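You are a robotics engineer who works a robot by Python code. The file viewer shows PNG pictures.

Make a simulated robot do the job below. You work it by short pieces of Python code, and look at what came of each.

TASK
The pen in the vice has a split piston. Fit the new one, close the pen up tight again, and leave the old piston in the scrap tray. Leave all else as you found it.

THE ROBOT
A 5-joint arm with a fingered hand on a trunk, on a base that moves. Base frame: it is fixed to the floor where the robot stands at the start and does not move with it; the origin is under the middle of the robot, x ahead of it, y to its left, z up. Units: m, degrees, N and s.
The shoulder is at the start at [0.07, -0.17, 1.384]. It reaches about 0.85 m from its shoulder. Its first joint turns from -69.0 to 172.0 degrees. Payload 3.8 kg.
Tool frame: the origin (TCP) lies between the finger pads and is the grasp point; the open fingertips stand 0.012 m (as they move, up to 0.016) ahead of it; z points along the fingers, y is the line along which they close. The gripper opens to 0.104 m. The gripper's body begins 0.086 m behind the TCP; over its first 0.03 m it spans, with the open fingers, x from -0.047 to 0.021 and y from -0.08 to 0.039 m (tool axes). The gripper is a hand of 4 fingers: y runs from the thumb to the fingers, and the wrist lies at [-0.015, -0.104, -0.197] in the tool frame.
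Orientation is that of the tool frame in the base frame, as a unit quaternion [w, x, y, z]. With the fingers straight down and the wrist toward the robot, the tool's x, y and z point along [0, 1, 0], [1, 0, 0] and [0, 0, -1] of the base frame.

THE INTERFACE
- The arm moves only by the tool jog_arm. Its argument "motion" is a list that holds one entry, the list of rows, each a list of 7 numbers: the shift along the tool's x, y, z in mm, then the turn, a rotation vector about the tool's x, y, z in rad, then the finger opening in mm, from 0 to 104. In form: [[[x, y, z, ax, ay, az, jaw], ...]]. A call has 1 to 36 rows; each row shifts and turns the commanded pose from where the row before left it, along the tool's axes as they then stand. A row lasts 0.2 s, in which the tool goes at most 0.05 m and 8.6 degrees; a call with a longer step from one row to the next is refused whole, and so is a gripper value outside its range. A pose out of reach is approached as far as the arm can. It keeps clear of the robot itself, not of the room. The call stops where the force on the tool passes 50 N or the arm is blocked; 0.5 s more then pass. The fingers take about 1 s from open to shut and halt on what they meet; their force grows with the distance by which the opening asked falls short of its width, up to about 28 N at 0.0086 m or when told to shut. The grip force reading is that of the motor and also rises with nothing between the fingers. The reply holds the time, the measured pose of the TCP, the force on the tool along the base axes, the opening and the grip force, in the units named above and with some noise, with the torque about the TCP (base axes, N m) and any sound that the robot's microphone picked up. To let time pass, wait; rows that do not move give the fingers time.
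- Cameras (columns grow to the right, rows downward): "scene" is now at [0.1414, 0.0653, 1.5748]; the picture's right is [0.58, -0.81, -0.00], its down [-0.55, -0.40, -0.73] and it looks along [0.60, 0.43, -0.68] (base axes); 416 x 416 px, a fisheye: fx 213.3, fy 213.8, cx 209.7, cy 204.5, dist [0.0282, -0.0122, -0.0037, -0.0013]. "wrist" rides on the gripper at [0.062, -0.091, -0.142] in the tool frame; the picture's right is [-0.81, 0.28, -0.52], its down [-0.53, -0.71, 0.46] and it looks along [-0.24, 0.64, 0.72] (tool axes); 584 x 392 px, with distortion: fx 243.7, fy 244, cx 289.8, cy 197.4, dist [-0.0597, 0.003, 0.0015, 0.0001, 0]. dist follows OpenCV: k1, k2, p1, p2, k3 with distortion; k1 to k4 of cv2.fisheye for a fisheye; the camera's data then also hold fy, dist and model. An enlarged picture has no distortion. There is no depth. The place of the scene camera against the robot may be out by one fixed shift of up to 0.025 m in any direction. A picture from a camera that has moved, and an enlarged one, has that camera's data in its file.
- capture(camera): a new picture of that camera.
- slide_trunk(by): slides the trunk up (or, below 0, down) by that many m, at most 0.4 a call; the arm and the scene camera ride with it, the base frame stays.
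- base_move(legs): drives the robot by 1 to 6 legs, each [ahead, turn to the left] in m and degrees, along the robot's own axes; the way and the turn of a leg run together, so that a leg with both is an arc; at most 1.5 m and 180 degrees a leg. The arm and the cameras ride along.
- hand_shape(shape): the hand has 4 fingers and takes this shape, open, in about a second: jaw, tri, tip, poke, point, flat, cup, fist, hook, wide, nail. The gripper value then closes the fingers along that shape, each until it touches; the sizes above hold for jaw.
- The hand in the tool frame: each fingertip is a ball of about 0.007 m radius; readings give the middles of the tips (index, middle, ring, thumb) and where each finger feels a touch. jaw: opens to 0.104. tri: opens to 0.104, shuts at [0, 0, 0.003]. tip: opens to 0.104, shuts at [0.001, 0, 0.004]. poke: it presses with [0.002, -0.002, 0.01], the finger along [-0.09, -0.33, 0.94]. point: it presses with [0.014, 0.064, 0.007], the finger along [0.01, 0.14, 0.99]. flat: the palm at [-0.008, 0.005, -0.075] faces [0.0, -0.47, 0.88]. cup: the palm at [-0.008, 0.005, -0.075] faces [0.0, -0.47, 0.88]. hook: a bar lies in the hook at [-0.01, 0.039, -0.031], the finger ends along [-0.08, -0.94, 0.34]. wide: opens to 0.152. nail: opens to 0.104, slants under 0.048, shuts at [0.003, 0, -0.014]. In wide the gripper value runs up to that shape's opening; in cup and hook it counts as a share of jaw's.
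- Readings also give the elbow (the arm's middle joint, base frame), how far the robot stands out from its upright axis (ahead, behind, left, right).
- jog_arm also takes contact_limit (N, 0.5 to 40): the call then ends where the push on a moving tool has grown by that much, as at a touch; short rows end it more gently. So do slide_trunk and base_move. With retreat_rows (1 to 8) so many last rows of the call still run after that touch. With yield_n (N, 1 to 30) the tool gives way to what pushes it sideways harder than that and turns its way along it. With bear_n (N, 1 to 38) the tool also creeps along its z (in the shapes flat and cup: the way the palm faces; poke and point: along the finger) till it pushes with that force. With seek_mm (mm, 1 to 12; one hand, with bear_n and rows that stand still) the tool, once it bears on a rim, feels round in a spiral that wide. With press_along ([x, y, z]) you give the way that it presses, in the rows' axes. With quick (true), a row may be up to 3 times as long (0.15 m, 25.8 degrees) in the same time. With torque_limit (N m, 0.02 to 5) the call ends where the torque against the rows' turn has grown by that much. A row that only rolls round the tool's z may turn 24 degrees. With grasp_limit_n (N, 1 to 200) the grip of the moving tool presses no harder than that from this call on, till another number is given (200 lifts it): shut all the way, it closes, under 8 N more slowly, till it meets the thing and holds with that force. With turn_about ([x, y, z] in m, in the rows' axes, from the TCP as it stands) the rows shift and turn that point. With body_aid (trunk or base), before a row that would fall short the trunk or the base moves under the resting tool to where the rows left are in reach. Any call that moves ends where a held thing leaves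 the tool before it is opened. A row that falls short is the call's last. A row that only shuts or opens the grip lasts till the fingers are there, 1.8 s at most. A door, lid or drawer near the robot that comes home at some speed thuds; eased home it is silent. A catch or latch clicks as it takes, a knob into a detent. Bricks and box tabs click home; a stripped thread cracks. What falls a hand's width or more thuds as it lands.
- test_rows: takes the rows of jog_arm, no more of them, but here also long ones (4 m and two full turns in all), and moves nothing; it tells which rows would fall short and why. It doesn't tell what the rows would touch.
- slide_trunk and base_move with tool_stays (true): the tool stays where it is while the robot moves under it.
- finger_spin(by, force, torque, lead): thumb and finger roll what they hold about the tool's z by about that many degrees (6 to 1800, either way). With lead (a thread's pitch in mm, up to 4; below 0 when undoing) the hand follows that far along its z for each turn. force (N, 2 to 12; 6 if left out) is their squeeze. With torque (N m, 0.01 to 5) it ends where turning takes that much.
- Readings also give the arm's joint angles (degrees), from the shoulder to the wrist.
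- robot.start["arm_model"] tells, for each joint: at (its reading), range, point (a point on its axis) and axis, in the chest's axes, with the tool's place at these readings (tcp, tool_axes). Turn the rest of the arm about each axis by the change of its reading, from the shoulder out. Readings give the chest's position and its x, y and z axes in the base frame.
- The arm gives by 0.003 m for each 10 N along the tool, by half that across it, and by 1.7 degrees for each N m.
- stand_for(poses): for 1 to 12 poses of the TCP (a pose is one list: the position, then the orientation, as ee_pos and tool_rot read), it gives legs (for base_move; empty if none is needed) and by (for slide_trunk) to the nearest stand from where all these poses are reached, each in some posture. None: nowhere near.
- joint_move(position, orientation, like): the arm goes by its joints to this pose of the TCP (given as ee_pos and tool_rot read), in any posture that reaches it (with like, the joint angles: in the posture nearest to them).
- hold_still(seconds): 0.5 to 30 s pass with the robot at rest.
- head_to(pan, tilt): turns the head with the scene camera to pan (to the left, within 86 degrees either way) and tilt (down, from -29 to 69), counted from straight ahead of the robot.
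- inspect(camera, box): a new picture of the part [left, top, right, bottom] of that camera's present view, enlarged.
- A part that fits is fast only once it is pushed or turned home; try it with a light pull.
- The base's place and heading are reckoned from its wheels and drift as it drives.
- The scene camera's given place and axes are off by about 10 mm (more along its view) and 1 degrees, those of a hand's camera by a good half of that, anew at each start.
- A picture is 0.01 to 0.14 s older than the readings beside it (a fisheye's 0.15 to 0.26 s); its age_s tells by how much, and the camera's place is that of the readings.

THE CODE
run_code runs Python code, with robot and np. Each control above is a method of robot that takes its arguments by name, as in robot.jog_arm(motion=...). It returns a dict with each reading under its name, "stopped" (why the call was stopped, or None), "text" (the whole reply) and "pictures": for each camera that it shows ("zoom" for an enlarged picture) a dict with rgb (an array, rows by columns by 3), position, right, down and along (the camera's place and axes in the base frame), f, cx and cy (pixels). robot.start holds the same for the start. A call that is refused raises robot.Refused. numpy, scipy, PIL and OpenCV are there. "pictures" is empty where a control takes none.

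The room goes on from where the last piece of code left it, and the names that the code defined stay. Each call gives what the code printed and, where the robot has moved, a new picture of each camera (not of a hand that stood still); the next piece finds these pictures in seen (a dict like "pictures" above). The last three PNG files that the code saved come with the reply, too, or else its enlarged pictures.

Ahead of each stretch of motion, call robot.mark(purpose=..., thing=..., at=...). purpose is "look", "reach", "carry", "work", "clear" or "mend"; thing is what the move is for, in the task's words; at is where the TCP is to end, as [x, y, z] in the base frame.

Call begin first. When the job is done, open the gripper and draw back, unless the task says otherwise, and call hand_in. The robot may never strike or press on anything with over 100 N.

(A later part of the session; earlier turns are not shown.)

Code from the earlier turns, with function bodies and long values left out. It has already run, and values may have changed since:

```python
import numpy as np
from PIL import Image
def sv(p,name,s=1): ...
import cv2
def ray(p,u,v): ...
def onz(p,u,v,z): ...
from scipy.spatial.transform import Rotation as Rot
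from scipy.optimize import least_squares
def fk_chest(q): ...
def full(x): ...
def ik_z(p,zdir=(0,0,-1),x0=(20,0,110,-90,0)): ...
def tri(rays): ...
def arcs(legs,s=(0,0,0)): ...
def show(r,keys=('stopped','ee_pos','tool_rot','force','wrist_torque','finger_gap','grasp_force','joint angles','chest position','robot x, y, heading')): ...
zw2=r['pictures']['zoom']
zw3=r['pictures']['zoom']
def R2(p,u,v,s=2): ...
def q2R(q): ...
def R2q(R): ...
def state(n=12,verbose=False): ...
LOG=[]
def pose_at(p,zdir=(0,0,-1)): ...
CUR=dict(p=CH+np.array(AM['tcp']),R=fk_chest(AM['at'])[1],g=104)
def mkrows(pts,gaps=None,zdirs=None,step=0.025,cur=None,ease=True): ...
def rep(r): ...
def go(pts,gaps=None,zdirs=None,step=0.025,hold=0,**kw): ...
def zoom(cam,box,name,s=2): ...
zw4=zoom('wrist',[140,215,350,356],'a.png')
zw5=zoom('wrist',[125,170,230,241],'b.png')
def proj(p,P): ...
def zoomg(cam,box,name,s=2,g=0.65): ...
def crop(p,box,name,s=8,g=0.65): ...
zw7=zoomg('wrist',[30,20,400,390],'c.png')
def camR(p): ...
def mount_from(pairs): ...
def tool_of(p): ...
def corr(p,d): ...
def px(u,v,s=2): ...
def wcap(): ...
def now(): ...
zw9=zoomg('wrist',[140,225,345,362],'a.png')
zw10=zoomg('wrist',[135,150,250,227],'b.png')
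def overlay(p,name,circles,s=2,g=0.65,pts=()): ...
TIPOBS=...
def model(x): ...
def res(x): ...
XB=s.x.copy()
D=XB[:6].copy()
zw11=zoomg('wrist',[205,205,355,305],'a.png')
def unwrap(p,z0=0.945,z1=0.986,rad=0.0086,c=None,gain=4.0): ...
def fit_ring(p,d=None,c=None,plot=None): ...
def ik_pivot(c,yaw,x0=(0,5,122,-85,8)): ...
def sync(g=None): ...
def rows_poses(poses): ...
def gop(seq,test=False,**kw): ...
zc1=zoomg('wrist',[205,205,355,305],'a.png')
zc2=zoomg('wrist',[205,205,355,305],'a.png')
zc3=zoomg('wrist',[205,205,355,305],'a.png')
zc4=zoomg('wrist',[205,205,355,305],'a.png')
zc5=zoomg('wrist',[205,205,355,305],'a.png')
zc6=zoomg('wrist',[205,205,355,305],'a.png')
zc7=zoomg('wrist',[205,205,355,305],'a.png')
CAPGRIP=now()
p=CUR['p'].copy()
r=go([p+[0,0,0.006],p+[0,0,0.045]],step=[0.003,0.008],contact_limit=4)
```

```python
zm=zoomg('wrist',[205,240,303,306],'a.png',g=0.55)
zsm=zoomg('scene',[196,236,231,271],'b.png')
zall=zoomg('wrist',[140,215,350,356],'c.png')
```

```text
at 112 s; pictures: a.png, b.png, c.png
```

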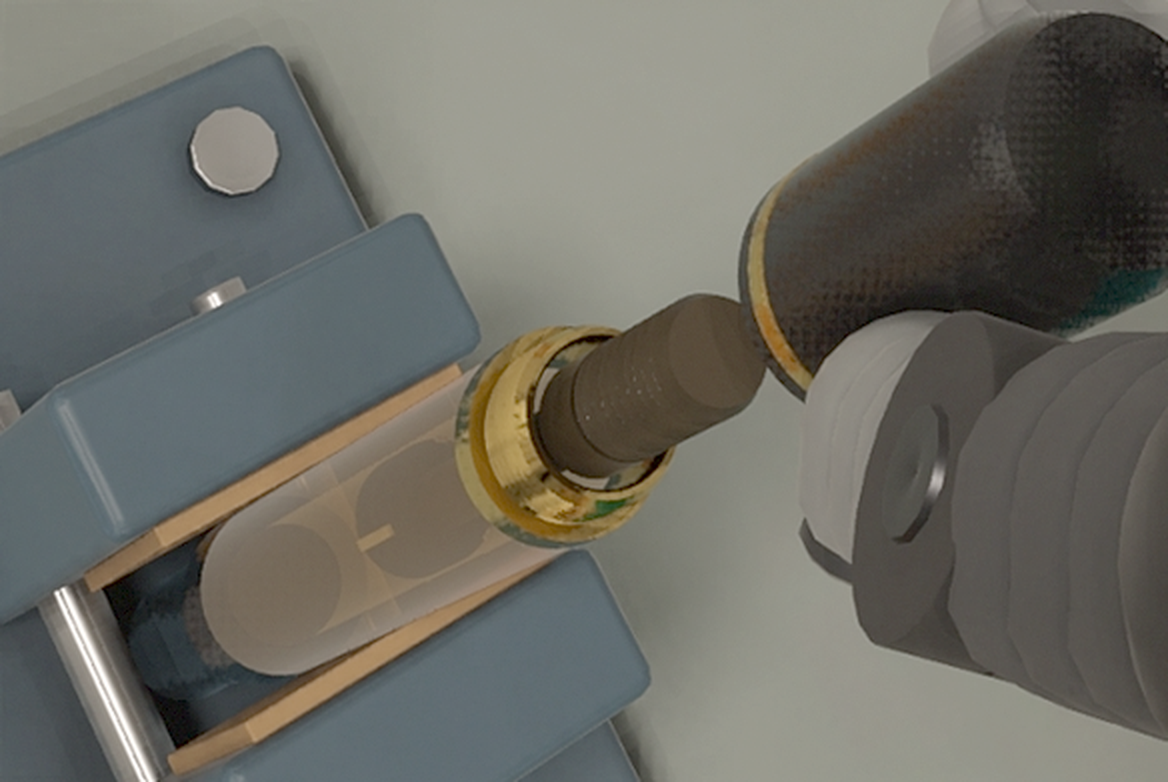

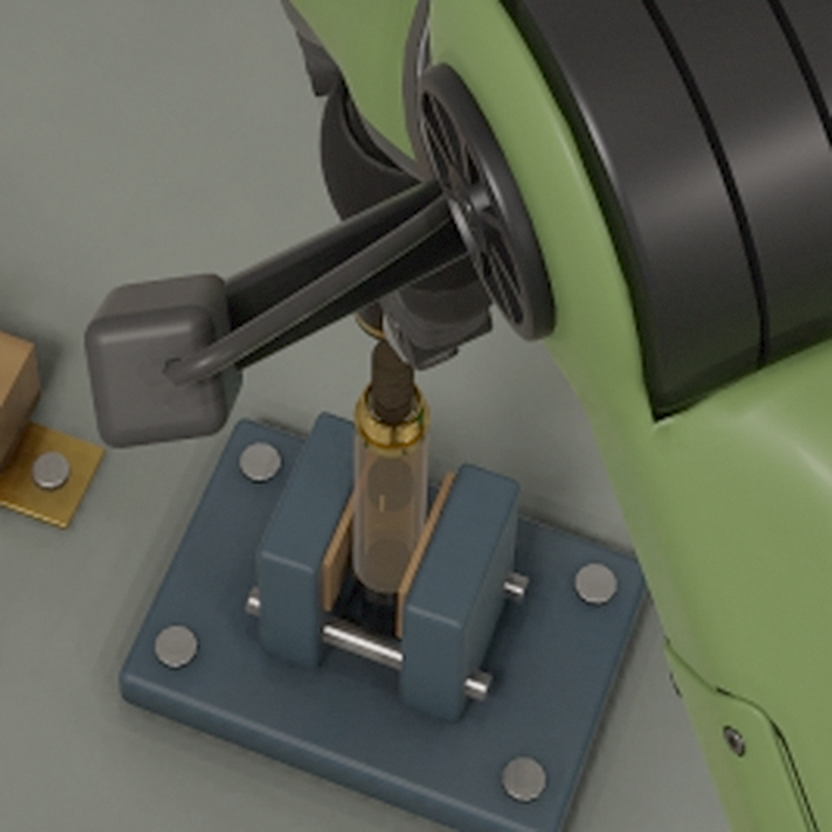

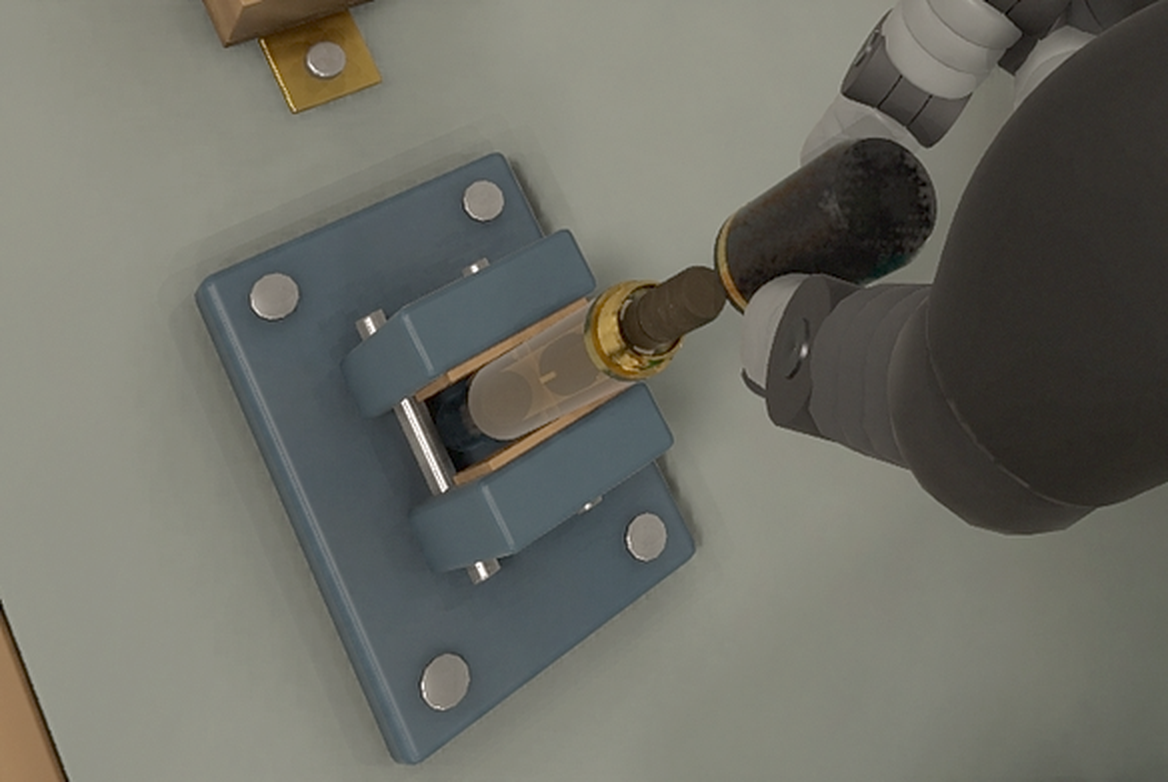

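```python
print([list(r['pictures'].keys()) for r in LOG])
from scipy import ndimage as ndi
def find_bolt(p,P,rad=0.0048):
    q=corr(p,D); u=proj(q,P); dist=(P-q['position'])@q['along']; rp=rad*p['f']/dist
    H,W=p['rgb'].shape[:2]; m=int(rp*2.2)+2
    x0,y0=int(u[0])-m,int(u[1])-m
    if x0<0 or y0<0 or x0+2*m>=W or y0+2*m>=H: return None
    k=4 if rp<10 else 1
    im=cv2.resize(np.asarray(p['rgb'])[y0:y0+2*m,x0:x0+2*m].astype('float32'),None,fx=k,fy=k,interpolation=cv2.INTER_CUBIC)
    red=im[...,0]; cx=((u[0]-x0+.5)*k,(u[1]-y0+.5)*k)
    yy,xx=np.mgrid[:red.shape[0],:red.shape[1]]; rr=np.hypot(xx-cx[0],yy-cx[1])/(rp*k)
    inside=np.median(red[rr<0.5]); outside=np.percentile(red[(rr>1.25)&(rr<1.6)],40)
    if inside<outside+25: return None
    lab,n=ndi.label(red>(inside+outside)/2); l=lab[int(cx[1]),int(cx[0])]
    if l==0: return None
    M=ndi.binary_fill_holes(lab==l); ar=M.sum()/(np.pi*(rp*k)**2)
    if not 0.55<ar<1.35: return None
    cy_,cx_=ndi.center_of_mass(M); return np.array([(cx_+.5)/k-.5+x0,(cy_+.5)/k-.5+y0]),ar
pts,_,_=model(XB)
VIEWS=[]
for i,r in enumerate(LOG):
    if 'wrist' in r['pictures']:
        p=r['pictures']['wrist']; o={n:find_bolt(p,pts[n]) for n in ('bolt1','bolt2','bolt3','bolt4')}
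        print(i,{n:(v[0]-proj(corr(p,D),pts[n])).round(1) if v else None for n,v in o.items()})
for nm,p in dict(zw2=zw2,zw4=zw4,zw9=zw9,zall=zall,zc1=zc1,zc2=zc2,zc3=zc3).items():
    o={n:find_bolt(p,pts[n]) for n in ('bolt1','bolt2','bolt3','bolt4')}
    print(nm,{n:(v[0]*2+.5).round(1) if v else None for n,v in o.items()})
```

```text
[[], [], [], [], [], [], [], [], [], [], [], [], [], [], [], [], [], [], [], [], []]
zw2 {'bolt1': array([217. , 235.4]), 'bolt2': array([366.4, 679.1]), 'bolt3': array([594.2, 571.5]), 'bolt4': array([443.7, 170.6])}
zw4 {'bolt1': array([230.7, 304.5]), 'bolt2': array([412.7, 672.6]), 'bolt3': array([609.5, 522.8]), 'bolt4': array([438.2, 200.9])}
zw9 {'bolt1': array([328. , 199.9]), 'bolt2': array([526. , 649.4]), 'bolt3': array([744., 488.]), 'bolt4': array([561.9,  99.3])}
zall {'bolt1': array([273.9, 296. ]), 'bolt2': array([444.7, 681.8]), 'bolt3': array([646.2, 536.6]), 'bolt4': array([483.2, 200.1])}
zc1 {'bolt1': None, 'bolt2': None, 'bolt3': None, 'bolt4': array([261.1, 353.6])}
zc2 {'bolt1': None, 'bolt2': None, 'bolt3': None, 'bolt4': array([222.1, 249.5])}
zc3 {'bolt1': None, 'bolt2': None, 'bolt3': None, 'bolt4': array([203.8, 232.3])}
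at 112 s; pictures: none, as the robot has not moved
```

```python
VW={'v2':[(zw2,'bolt1',217,235.4),(zw2,'bolt2',366.4,679.1),(zw2,'bolt3',594.2,571.5),(zw2,'bolt4',443.7,170.6),(zw3,'newtop',664,199),(zw3,'hole',565,343),(zw3,'bbolt',596,638),(zw2,'pentop',745,198)],
'v3':[(zw4,'bolt1',230.7,304.5),(zw4,'bolt2',412.7,672.6),(zw4,'bolt3',609.5,522.8),(zw4,'bolt4',438.2,200.9),(zw5,'newtop',639,137),(zw5,'hole',580,300),(zw5,'bbolt',680,628),(zw4,'pentop',654,282)],
'v4':[(zw9,'bolt1',328,199.9),(zw9,'bolt2',526,649.4),(zw9,'bolt4',561.9,99.3),(zw10,'newtop',707,104),(zw10,'hole',622,296),(zw10,'bbolt',702,643)],
'v5':[(zall,'bolt1',273.9,296),(zall,'bolt2',444.7,681.8),(zall,'bolt3',646.2,536.6),(zall,'bolt4',483.2,200.1),(zall,'bbolt',326,59)],
'g':[(zw11,'bolt4',243,299)],'c1':[(zc1,'bolt4',261.1,353.6)],'c3':[(zc3,'bolt4',203.8,232.3)]}
def perturb(p,e):
    q=dict(p); tp,tR=tool_of(p); dR=Rot.from_rotvec(e[:3]).as_matrix(); w=tp+tR@[0,-0.05,-0.1]
    q['position']=w+dR@(p['position']-w)+e[3:]; q['right'],q['down'],q['along']=(dR@camR(p)).T; return q
def res(x):
    d=x[:6]; pts,e1,e2=model(x); out=[]; E={k:x[20+6*i:26+6*i] for i,k in enumerate(VW)}
    for k,o in VW.items():
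        for (p,n,u,v) in o:
            out+=list((proj(corr(perturb(p,E[k]),d),pts[n])-px(u,v))/(2.5 if n=='pentop' else 0.4 if n.startswith('bolt') else 0.7))
    for p,t,uv,sg in TIPOBS:
        tp,tR=tool_of(p); out+=list((proj(corr(p,d),tp+tR@t)-uv)/sg)
    tp,tR=tool_of(perturb(zw11,E['g'])); out.append(((tR.T@(np.r_[x[6:8],0.972]-tp))[1]+0.0005)/0.0006)
    q=corr(perturb(zw7,E['v3']),d); T=[onz(q,*px(u,v),0.85) for u,v in [(241,365),(724,264),(417,780)]]
    for v,e in ((T[1]-T[0],e1),(T[2]-T[0],e2)): out.append(v@e/np.linalg.norm(v)/0.004)
    n=np.cross(ray(q,*px(597,2))[1],ray(q,*px(487,287))[1]); out.append(n[2]/np.linalg.norm(n)/0.005)
    out+=list(d[:3]/np.radians(0.8))+list(d[3:]/0.008)
    for e in E.values(): out+=list(e[:3]/np.radians(0.12))+list(e[3:]/0.0006)
    return np.array(out)
s=least_squares(res,np.r_[XB[:20],np.zeros(6*len(VW))],x_scale=0.001); print(np.degrees(s.x[:3]),s.x[3:20]); print(s.fun.round(1))
print(np.sqrt(np.diag(np.linalg.inv(s.jac.T@s.jac)))[:20])
XB=s.x.copy(); D=XB[:6].copy(); PEN=XB[6:8].copy(); E5=XB[38:44]
q=corr(perturb(zm,E5),D)
def on_axis(q,u,v,c):
    o,d=ray(q,*px(u,v)); t=((c-o[:2])@d[:2])/(d[:2]@d[:2]); P=o+t*d; return P,np.linalg.norm(P[:2]-c)
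print('stem top',on_axis(q,719,351,PEN),'mouth',on_axis(q,600,412,PEN),'ring',on_axis(q,565,435,PEN),'head',on_axis(q,420,518,PEN))
tp,tR=tool_of(zm)
for z in (0.846,0.85,0.874): print(z,[onz(corr(zw7,D),*px(u,v),z) for u,v in [(241,365),(724,264),(660,297),(721,281)]])
```

```text
[ 0.0884 -0.5191  0.0489] [ 0.0032 -0.0105  0.0042  1.1984  0.2321  0.859   0.8024  0.0435  0.0257  0.9874  1.2961  0.3189  0.9095  0.8699  1.2704  0.2925  0.8481]
[-0.1 -0.2 -0.1  0.2  0.3  0.2  0.  -0.3 -0.3  0.2 -0.1 -0.1  0.2  0.  -0.3 -0.6  0.5 -0.3 -0.4 -0.2 -0.6  0.5  0.3  0.2 -0.1 -0.   0.2  0.3 -0.1 -0.3 -0.1
  0.1  0.2  0.1 -0.1  0.1  0.1  0.   0.2 -0.2  0.  -0.1 -0.1  0.1 -0.1  0.2  0.  -0.2 -0.1 -0.  -0.1  0.1  0.   0.2  0.1  0.1 -0.  -0.2  0.1  0.  -0.2  1.2
  0.1  0.7  0.4 -0.2  0.4 -1.4  0.4 -1.4 -0.5  1.3 -0.1 -0.4  0.2 -0.8 -1.7  0.1  0.1 -0.6  0.1  0.4 -1.3  0.5  0.1  0.5  0.4 -0.5  0.5  0.1  0.4 -0.1  0.2
 -0.2  0.4 -0.7 -0.3 -0.2 -0.6  0.  -0.8  0.6  0.4  0.9  0.3 -0.8  0.5 -0.7 -0.5 -0.1 -0.2  0.2 -0.7  0.2  0.2 -0.9  0.   1.   0.2  0.4 -0.1 -0.2 -0.1  0.2
 -0.2  0.2]
[0.0044 0.0037 0.005  0.0007 0.001  0.0013 0.0006 0.0007 0.0016 0.0066 0.0003 0.0002 0.0014 0.0015 0.0008 0.002  0.0023 0.0014 0.0007 0.0026]
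stem top (array([1.1983, 0.232 , 0.9817]), np.float64(0.00013781623714480366)) mouth (array([1.1984, 0.2321, 0.9612]), np.float64(5.624152637611586e-05)) ring (array([1.1982, 0.2319, 0.9542]), np.float64(0.00022014140827820257)) head (array([1.1979, 0.2316, 0.9225]), np.float64(0.0006042196590402449))
0.846 [array([1.2656, 0.4244, 0.846 ]), array([1.6172, 0.0824, 0.846 ]), array([1.5003, 0.1628, 0.846 ]), array([1.582 , 0.0847, 0.846 ])]
0.85 [array([1.264 , 0.4229, 0.85  ]), array([1.6113, 0.085 , 0.85  ]), array([1.4958, 0.1645, 0.85  ]), array([1.5766, 0.0873, 0.85  ])]
0.874 [array([1.2541, 0.4138, 0.874 ]), array([1.5759, 0.1008, 0.874 ]), array([1.4689, 0.1745, 0.874 ]), array([1.5437, 0.103 , 0.874 ])]
at 112 s; pictures: none, as the robot has not moved
```

```python
CAPXY=np.array([1.352,0.268])
path=[(1.25,0.243,1.02),(1.31,0.258,0.995),(1.345,0.266,0.945),(*CAPXY,0.90),(*CAPXY,0.877)]
rows,end=mkrows(path,step=[0.03,0.035,0.035,0.025,0.012]); t=robot.test_rows(motion=[rows]); print(t['text'])
if 'every row' in t['text']:
    r=go(path,step=[0.03,0.035,0.035,0.025,0.012])
    za=zoomg('wrist',[205,205,355,305],'a.png')
    r=go([(*CAPXY,0.856)],step=0.0015,contact_limit=2)
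    zb=zoomg('wrist',[205,205,355,305],'b.png'); print(now())
```

```text
every row is in reach
fingertips at the last pose, as now bent (base frame): [[1.364, 0.268, 0.872], [1.35, 0.259, 0.936], [1.348, 0.243, 0.942], [1.337, 0.268, 0.874]]
stop: None | p [1.351  0.2664 0.8768] cmd [1.352 0.268 0.877] | z [-0.004  0.001 -1.   ] yaw 0.5 cmd 0.7 | F [0.1, -0.6, -0.2] T [0.0, -0.02, 0.02] gap 0.0094 grip 7.7 chest [0.7342, 0.4183, 1.3836]
    {'fingertips': [[0.0001, 0.013, 0.0047], [-0.0094, -0.0015, -0.0591], [-0.0254, -0.0037, -0.0649], [0.0, -0.0149, 0.0035]], 'touch': [[0.0006, 0.0085, 0.0051], None, None, [0.0007, -0.0084, 0.0031]], "joints allow a turn about the tool's z of": [0.0, 0.0]} [22.5, -0.3, 0.0, 72.0, 0.0, -57.7, -0.5]
stop: stopped in row 14: the force on the tool changed by as much as was asked; the commanded pose now lies on the row's line, as far along as the tool got | p [1.3505 0.2683 0.8591] cmd [1.3505 0.2683 0.8591] | z [-0.003 -0.    -1.   ] yaw 0.6 cmd 0.6 | F [-0.2, 0.0, 0.1] T [0.01, -0.03, 0.0] gap 0.0096 grip 8.1 chest [0.7339, 0.4184, 1.3836]
    {'fingertips': [[-0.0001, 0.013, 0.004], [-0.0094, -0.0015, -0.0591], [-0.0254, -0.0037, -0.0649], [0.0, -0.0149, 0.0035]], 'touch': [[0.0006, 0.0094, 0.0041], None, None, [0.0007, -0.0092, 0.0035]], "joints allow a turn about the tool's z of": [0.0, 0.0], 'stopped in row 14': "the force on the tool changed by as much as was asked; the commanded pose now lies on the row's line, as far along as the tool got"} [23.0, -0.3, 0.0, 67.6, 0.0, -53.7, -0.5]
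(array([1.3507, 0.2673, 0.8587]), array([[-0.0085,  1.    , -0.0034],
       [ 1.    ,  0.0085, -0.0007],
       [-0.0007, -0.0034, -1.    ]]))
at 118 s; pictures: scene, wrist, a.png, b.png
```

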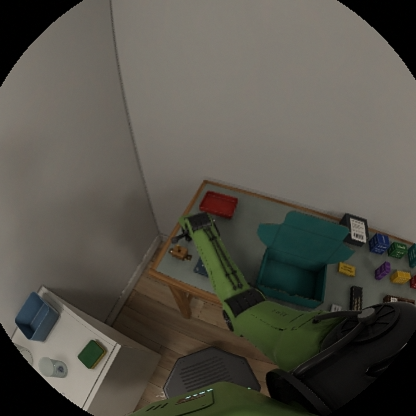

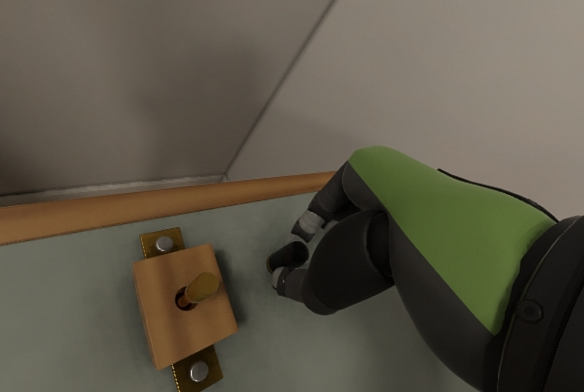

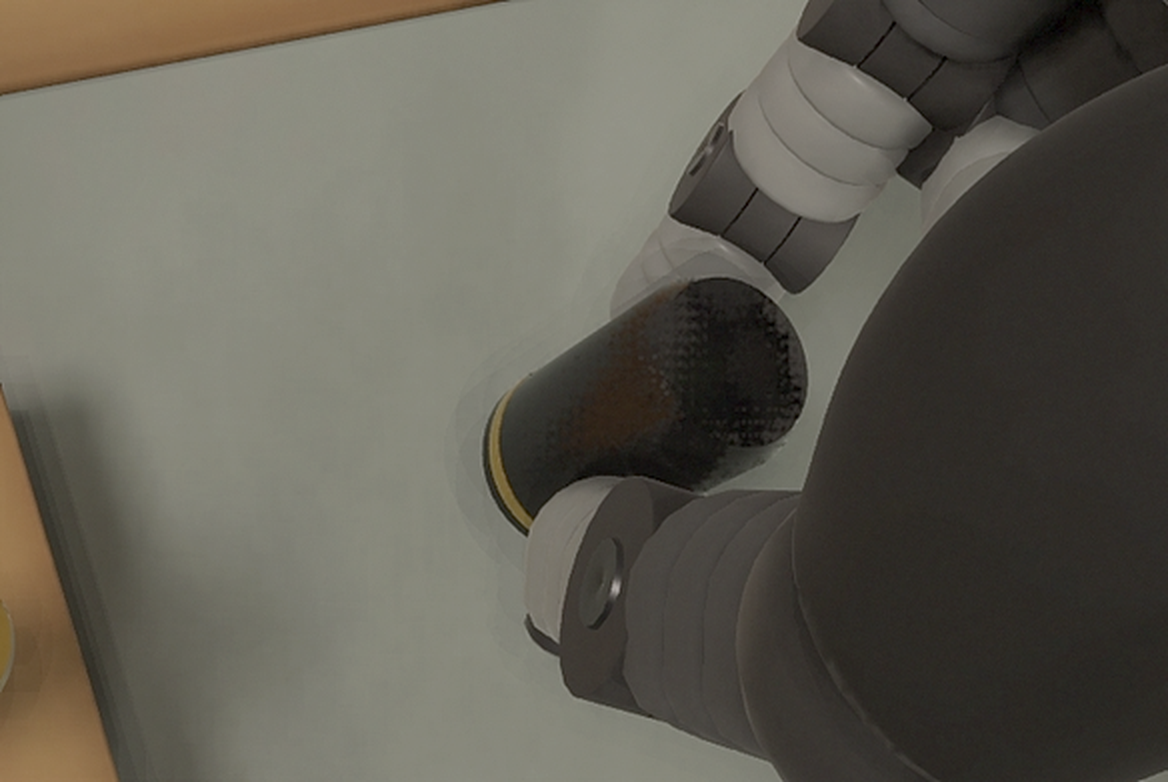

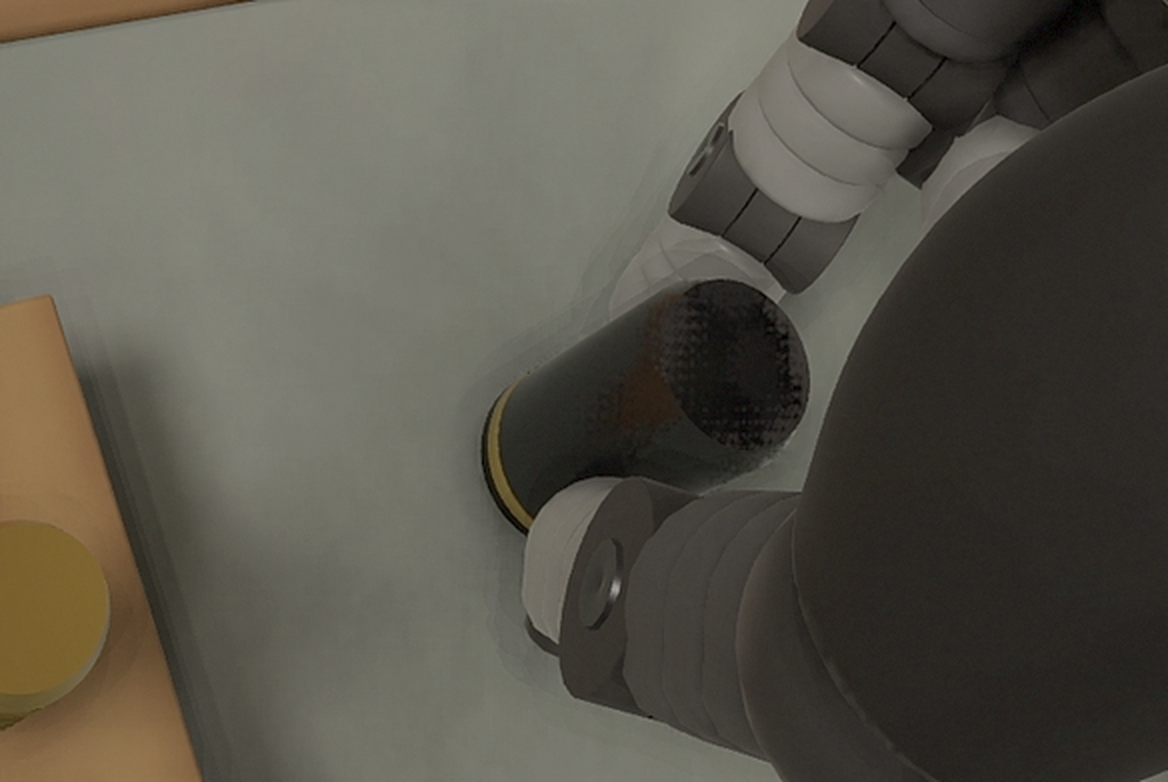

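```python
CAPSET=now()[0].copy()
zk=zoomg('wrist',[80,222,330,390],'a.png')
robot.mark(purpose='clear',thing="pen's end cap",at=[1.351,0.267,0.92])
CUR['p']=CAPSET.copy(); CUR['R']=pose_at(CAPSET)
r=robot.jog_arm(motion=[[[0,0,0,0,0,0,22],[0,0,0,0,0,0,30]]]); CUR['g']=30; rep(r)
zb2=zoomg('wrist',[205,205,355,305],'b.png')
```

```text
stop: None | p [1.3505 0.2683 0.8587] cmd [1.3507 0.2673 0.8587] | z [-0.004  0.001 -1.   ] yaw 0.6 cmd 0.5 | F [0.3, -0.6, 0.0] T [0.0, 0.01, -0.01] gap 0.0277 grip 0.0 chest [0.7341, 0.4184, 1.3836]
    {'mean force': [-0.1, 0.05, 0.43], 'fingertips': [[0.0005, 0.0224, 0.0036], [-0.01, -0.0047, -0.0486], [-0.0249, -0.0074, -0.0558], [0.0001, -0.0218, 0.0032]], "joints allow a turn about the tool's z of": [0.0, 0.0]} [23.0, -0.3, 0.0, 67.6, 0.0, -53.7, -0.5]
at 120 s; pictures: scene, wrist, a.png, b.png
```

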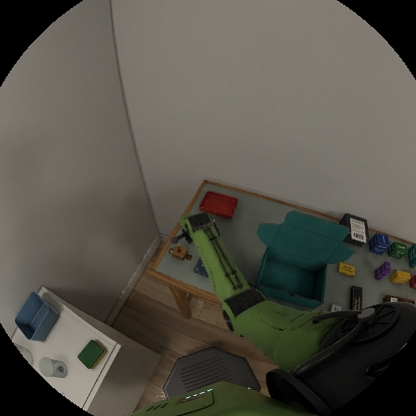

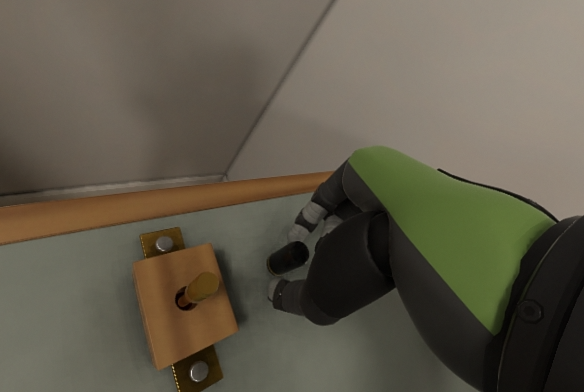

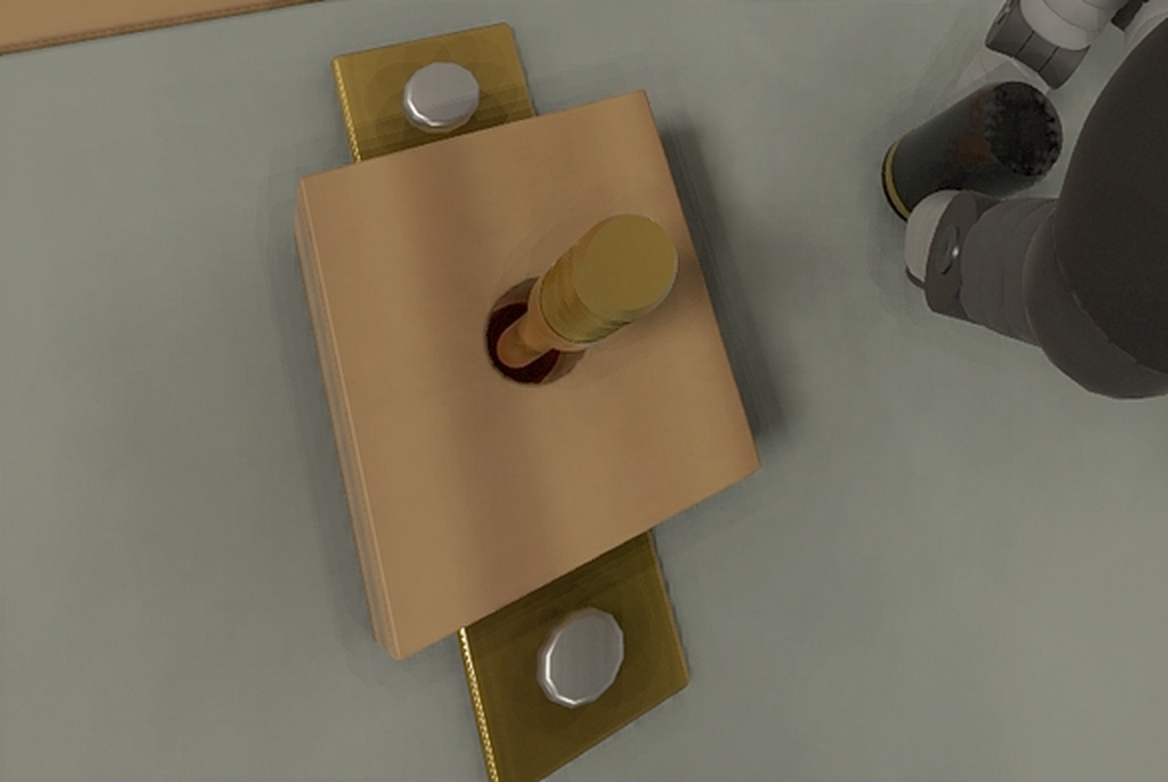

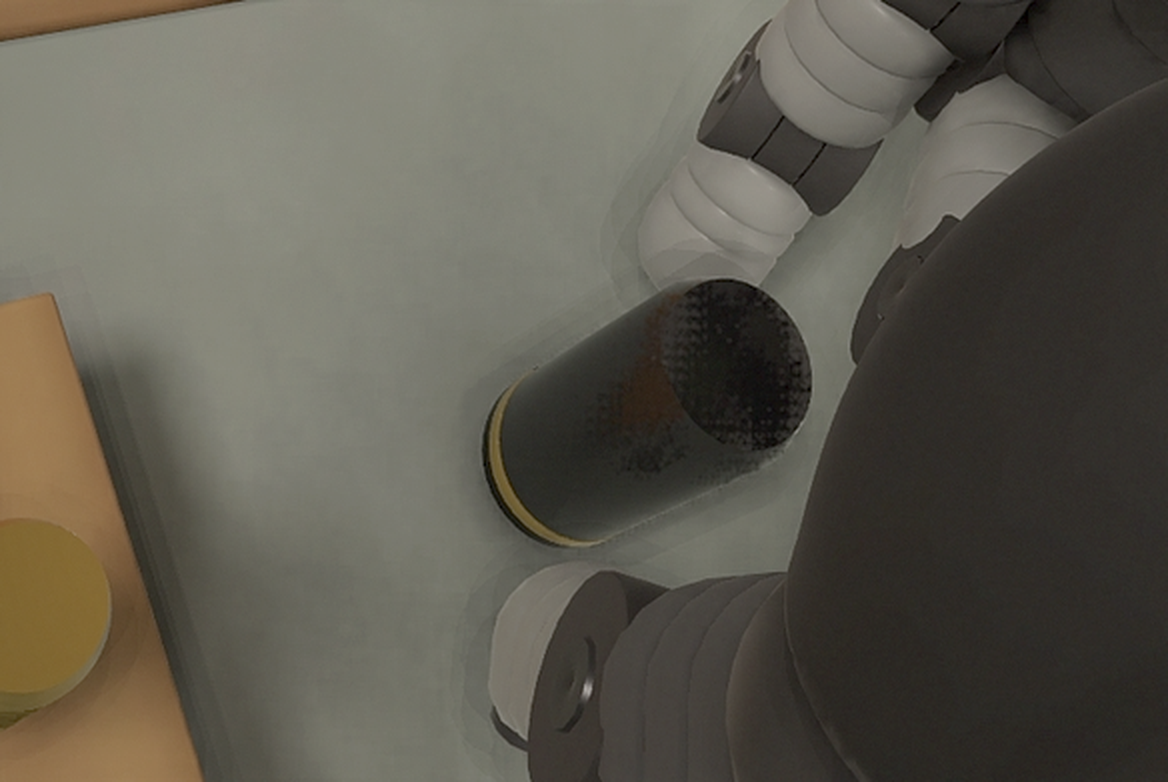

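```python
VW['k']=[(zk,'newtop',626,266),(zk,'hole',539,330),(zk,'bbolt',583,655)]
s=least_squares(res,np.r_[XB,np.zeros(6)],x_scale=0.001); print(np.degrees(s.x[:3]),s.x[3:20]); print(np.abs(s.fun).max(), s.x[-6:])
XB=s.x.copy(); D=XB[:6].copy(); PEN=XB[6:8].copy()
r=go([(1.351,0.267,0.90)],[30],step=0.02)
robot.mark(purpose='reach',thing='old piston',at=[*PEN.round(4).tolist(),0.9775])
path=[(1.343,0.265,0.95),(1.31,0.258,0.995),(1.255,0.245,1.016),(1.21,0.235,1.015),(*PEN,1.003),(*PEN,0.9775)]
r=go(path,[30,29,28,27,26,26],step=[0.03,0.03,0.03,0.025,0.01,0.007],hold=1)
print(now())
zo=zoomg('wrist',[205,205,355,305],'a.png')
tp,tR=tool_of(zo)
overlay(zo,'b.png',[((*PEN,0.9817),0.0045),((*PEN,0.9612),0.006),((*PEN,0.954),0.0086)],pts=[tp+tR@t for t in LOG[-1]['fingertips']]+[tp+tR@[0,0,0.0035]])
```

```text
[-0.161  -0.4185  0.2726] [ 0.0028 -0.0115  0.0037  1.1984  0.232   0.8578  0.7966  0.0437  0.0258  0.9871  1.2973  0.3187  0.9084  0.8686  1.2719  0.2922  0.8454]
1.8119973845010655 [ 0.0006  0.0011 -0.0001 -0.0001  0.0003  0.0001]
stop: None | p [1.3533 0.2673 0.9011] cmd [1.351 0.267 0.9  ] | z [-0.003 -0.    -1.   ] yaw 0.5 cmd 0.5 | F [-0.9, -0.8, 0.8] T [-0.03, 0.01, 0.04] gap 0.0281 grip 0.0 chest [0.7341, 0.4185, 1.3836]
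    {'fingertips': [[0.0005, 0.0224, 0.0036], [-0.0085, -0.0036, -0.0473], [-0.0255, -0.0069, -0.0552], [0.0001, -0.0218, 0.0032]], "joints allow a turn about the tool's z of": [0.0, 0.0]} [23.0, -0.3, 0.0, 75.9, 0.0, -62.1, -0.5]
stop: None | p [1.1997 0.233  0.9769] cmd [1.1984 0.232  0.9775] | z [ 0.004 -0.002 -1.   ] yaw -6.5 cmd -6.8 | F [1.1, -0.3, 0.1] T [0.02, -0.04, 0.01] gap 0.0256 grip 0.0 chest [0.7339, 0.4183, 1.3836]
    {'fingertips': [[-0.001, 0.0195, 0.0026], [-0.0085, -0.0036, -0.0473], [-0.0255, -0.0069, -0.0552], [0.0005, -0.0215, 0.0026]], "joints allow a turn about the tool's z of": [0.0, 0.0]} [0.9, 5.0, 0.0, 121.9, 0.0, -85.9, 8.3]
(array([1.2   , 0.2338, 0.9764]), array([[ 0.1144,  0.9934,  0.0024],
       [ 0.9934, -0.1144,  0.0005],
       [ 0.0007,  0.0024, -1.    ]]))
at 124 s; pictures: scene, wrist, a.png, b.png
```

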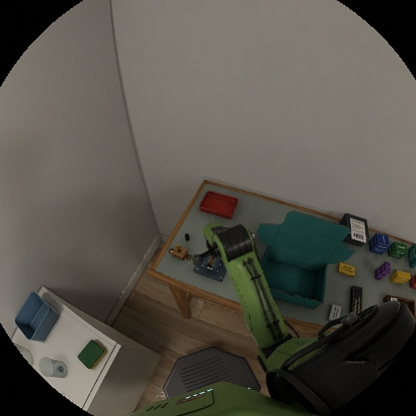

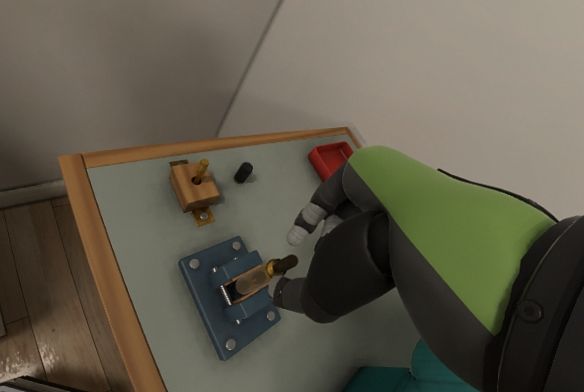

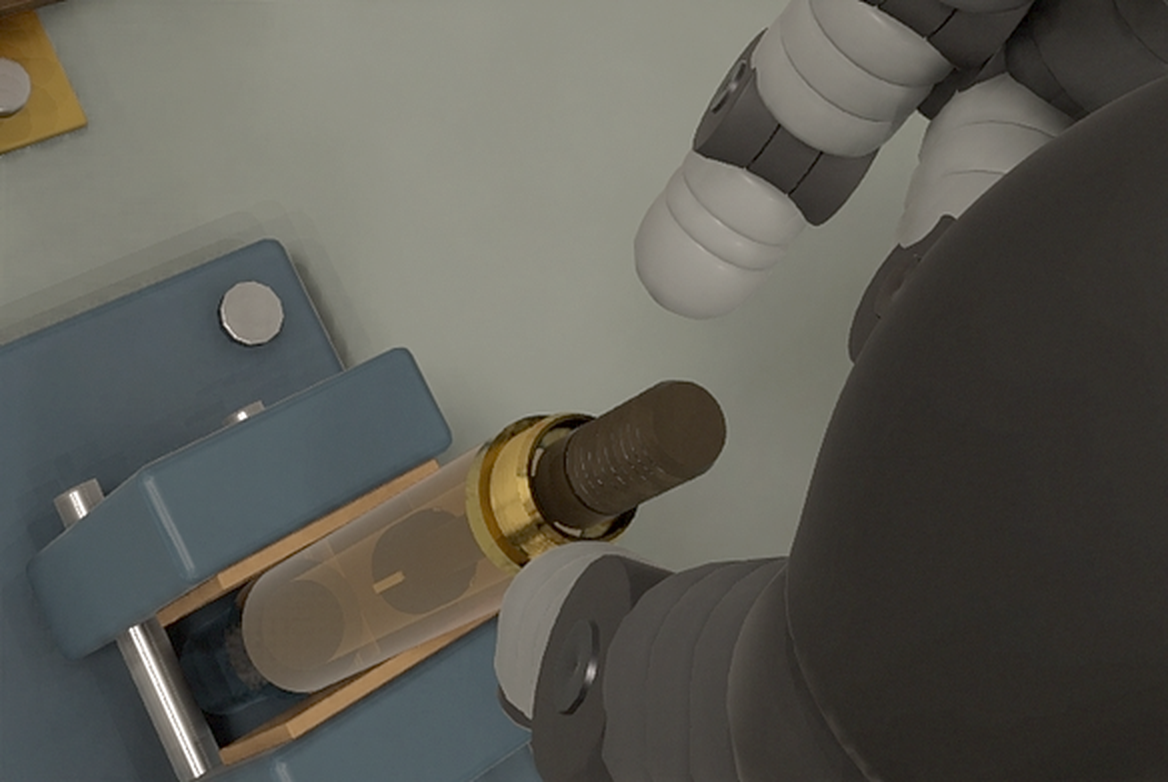

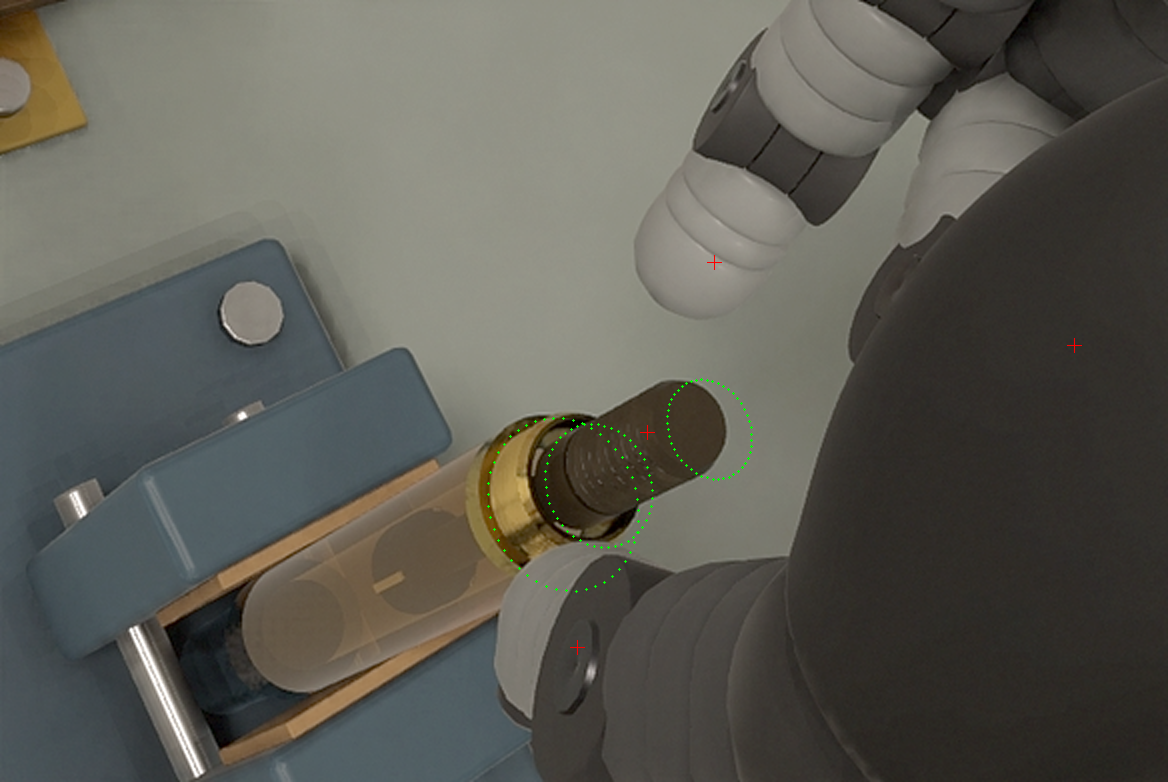

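```python
def vice_fix(box=(140,215,350,356),names=('bolt1','bolt2','bolt4'),p=None):
    if p is None: p=robot.inspect(camera='wrist',box=list(box))['pictures']['zoom']
    pts,_,_=model(XB); ob={n:find_bolt(p,pts[n]) for n in names}; ob={n:v[0] for n,v in ob.items() if v}
    def f(e):
        q=corr(perturb(p,e),D); return np.r_[np.concatenate([(proj(q,pts[n])-u)/0.3 for n,u in ob.items()]),e[:3]/np.radians(0.12),e[3:]/0.001]
    s=least_squares(f,np.zeros(6),x_scale=0.001)
    tp,tR=tool_of(perturb(p,s.x)); print('bolts',list(ob),'e',s.x,'res',s.fun[:-6].round(1),'tool',tp,'read',tool_of(p)[0])
    return s.x,tp,tR
e,tp,tR=vice_fix()
q=corr(perturb(zo,e),D)
print('stem top',on_axis(q,688,430,PEN),'mouth',on_axis(q,583,478,PEN))
print('pen in tool frame',tR.T@(np.r_[PEN,0.973]-tp))
for p in (zw9,zall): vice_fix(p=p)
overlay(perturb(zo,e),'b.png',[((*PEN,0.9805),0.0045),((*PEN,0.9605),0.006),((*PEN,0.953),0.0086)],pts=[tp+tR@t for t in LOG[-1]['fingertips']]+[tp+tR@[0,0,0.0035]])
```

```text
bolts ['bolt1', 'bolt2', 'bolt4'] e [-0.0008 -0.0001 -0.0017 -0.0006 -0.001   0.0007] res [ 0.1 -0.1 -0.3  0.2  0.4 -0.1] tool [1.1994 0.2326 0.9771] read [1.2    0.2338 0.9764]
stem top (array([1.1981, 0.2317, 0.98  ]), np.float64(0.00047964685784482243)) mouth (array([1.1985, 0.2321, 0.9606]), np.float64(4.163072769800913e-05))
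pen in tool frame [-0.0007 -0.0009  0.0041]
bolts ['bolt1', 'bolt2', 'bolt4'] e [-0.0005 -0.0005 -0.0011  0.0001 -0.0007  0.    ] res [ 0.2  0.1 -0.3 -0.   0.2 -0.1] tool [1.1982 0.2309 0.9756] read [1.198  0.2316 0.9755]
bolts ['bolt1', 'bolt2', 'bolt4'] e [ 0.0002  0.0008  0.0007 -0.0005  0.0003 -0.0006] res [-0.   0.3  0.  -0.2 -0.1 -0. ] tool [1.1974 0.2304 1.0193] read [1.1981 0.23   1.02  ]
at 124 s; pictures: b.png
```

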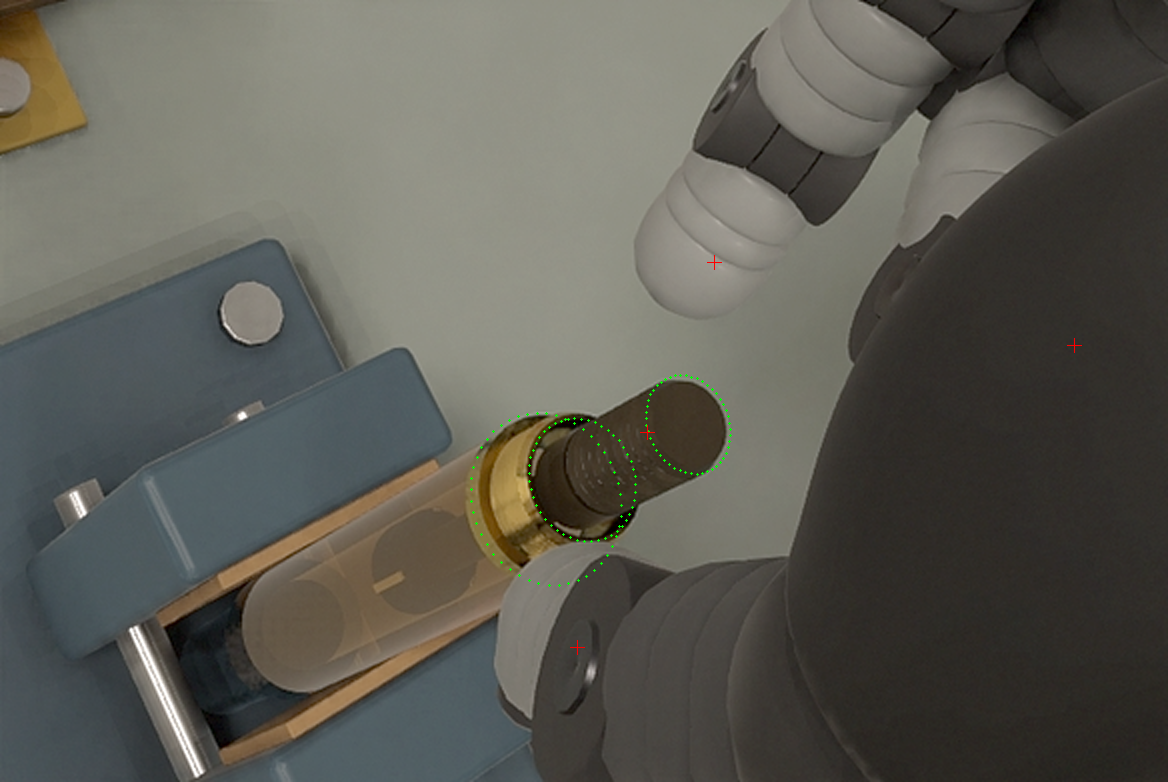

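```python
CUR['p']=tp.copy(); CUR['R']=pose_at(tp)
p=np.r_[PEN+[0.0003,-0.0005],tp[2]]
rows,end=mkrows([p],[16]); rows+=[[0,0,0,0,0,0,0]]*3
r=robot.jog_arm(motion=[rows],grasp_limit_n=12); CUR.update(end); CUR['g']=0; rep(r)
zo1=zoomg('wrist',[205,205,355,305],'a.png'); e,tp1,_=vice_fix()
robot.mark(purpose='work',thing='old piston',at=[*p[:2].round(4).tolist(),1.04])
r=go([p+[0,0,0.012]],step=0.003,contact_limit=9)
zo2=zoomg('wrist',[205,205,355,305],'b.png')
```

```text
stop: None | p [1.198  0.2307 0.9781] cmd [1.1987 0.2315 0.9771] | z [ 0.003  0.003 -1.   ] yaw -7.1 cmd -6.9 | F [0.4, 0.3, 0.6] T [0.01, -0.03, -0.05] gap 0.0025 grip 7.0 chest [0.7343, 0.4185, 1.3836]
    {'mean force': [0.23, 0.65, 0.01], 'fingertips': [[0.0014, 0.0095, 0.005], [-0.0085, -0.0026, -0.0564], [-0.0256, -0.0063, -0.0632], [0.0001, -0.0102, 0.0031]], 'touch': [[0.0015, 0.0048, 0.0049], None, None, [0.0, -0.0039, 0.0028]], "joints allow a turn about the tool's z of": [0.0, 0.0]} [0.7, 5.3, 0.0, 122.1, 0.0, -85.9, 8.9]
bolts ['bolt1', 'bolt2', 'bolt4'] e [-0.0001 -0.      0.0006  0.0003 -0.0001 -0.    ] res [ 0.1  0.   0.1 -0.  -0.2 -0. ] tool [1.1983 0.2311 0.9771] read [1.198  0.2311 0.9771]
stop: None | p [1.1988 0.2307 0.9895] cmd [1.1987 0.2315 0.9891] | z [ 0.004  0.001 -1.   ] yaw -7.2 cmd -7.1 | F [0.0, -0.2, -0.2] T [-0.03, -0.01, -0.02] gap 0.0046 grip 11.9 chest [0.7339, 0.4184, 1.3836]
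    {'fingertips': [[0.0006, 0.0084, 0.0039], [-0.0079, -0.0015, -0.0589], [-0.0251, -0.0041, -0.0657], [0.0001, -0.0102, 0.0031]], 'touch': [[0.0011, 0.0049, 0.004], None, None, [0.0001, -0.0039, 0.0026]], "joints allow a turn about the tool's z of": [0.0, 0.0], 'heard': 'pop'} [1.9, 5.4, 0.0, 123.6, 0.0, -88.6, 8.8]
at 127 s; pictures: scene, wrist, a.png, b.png
```

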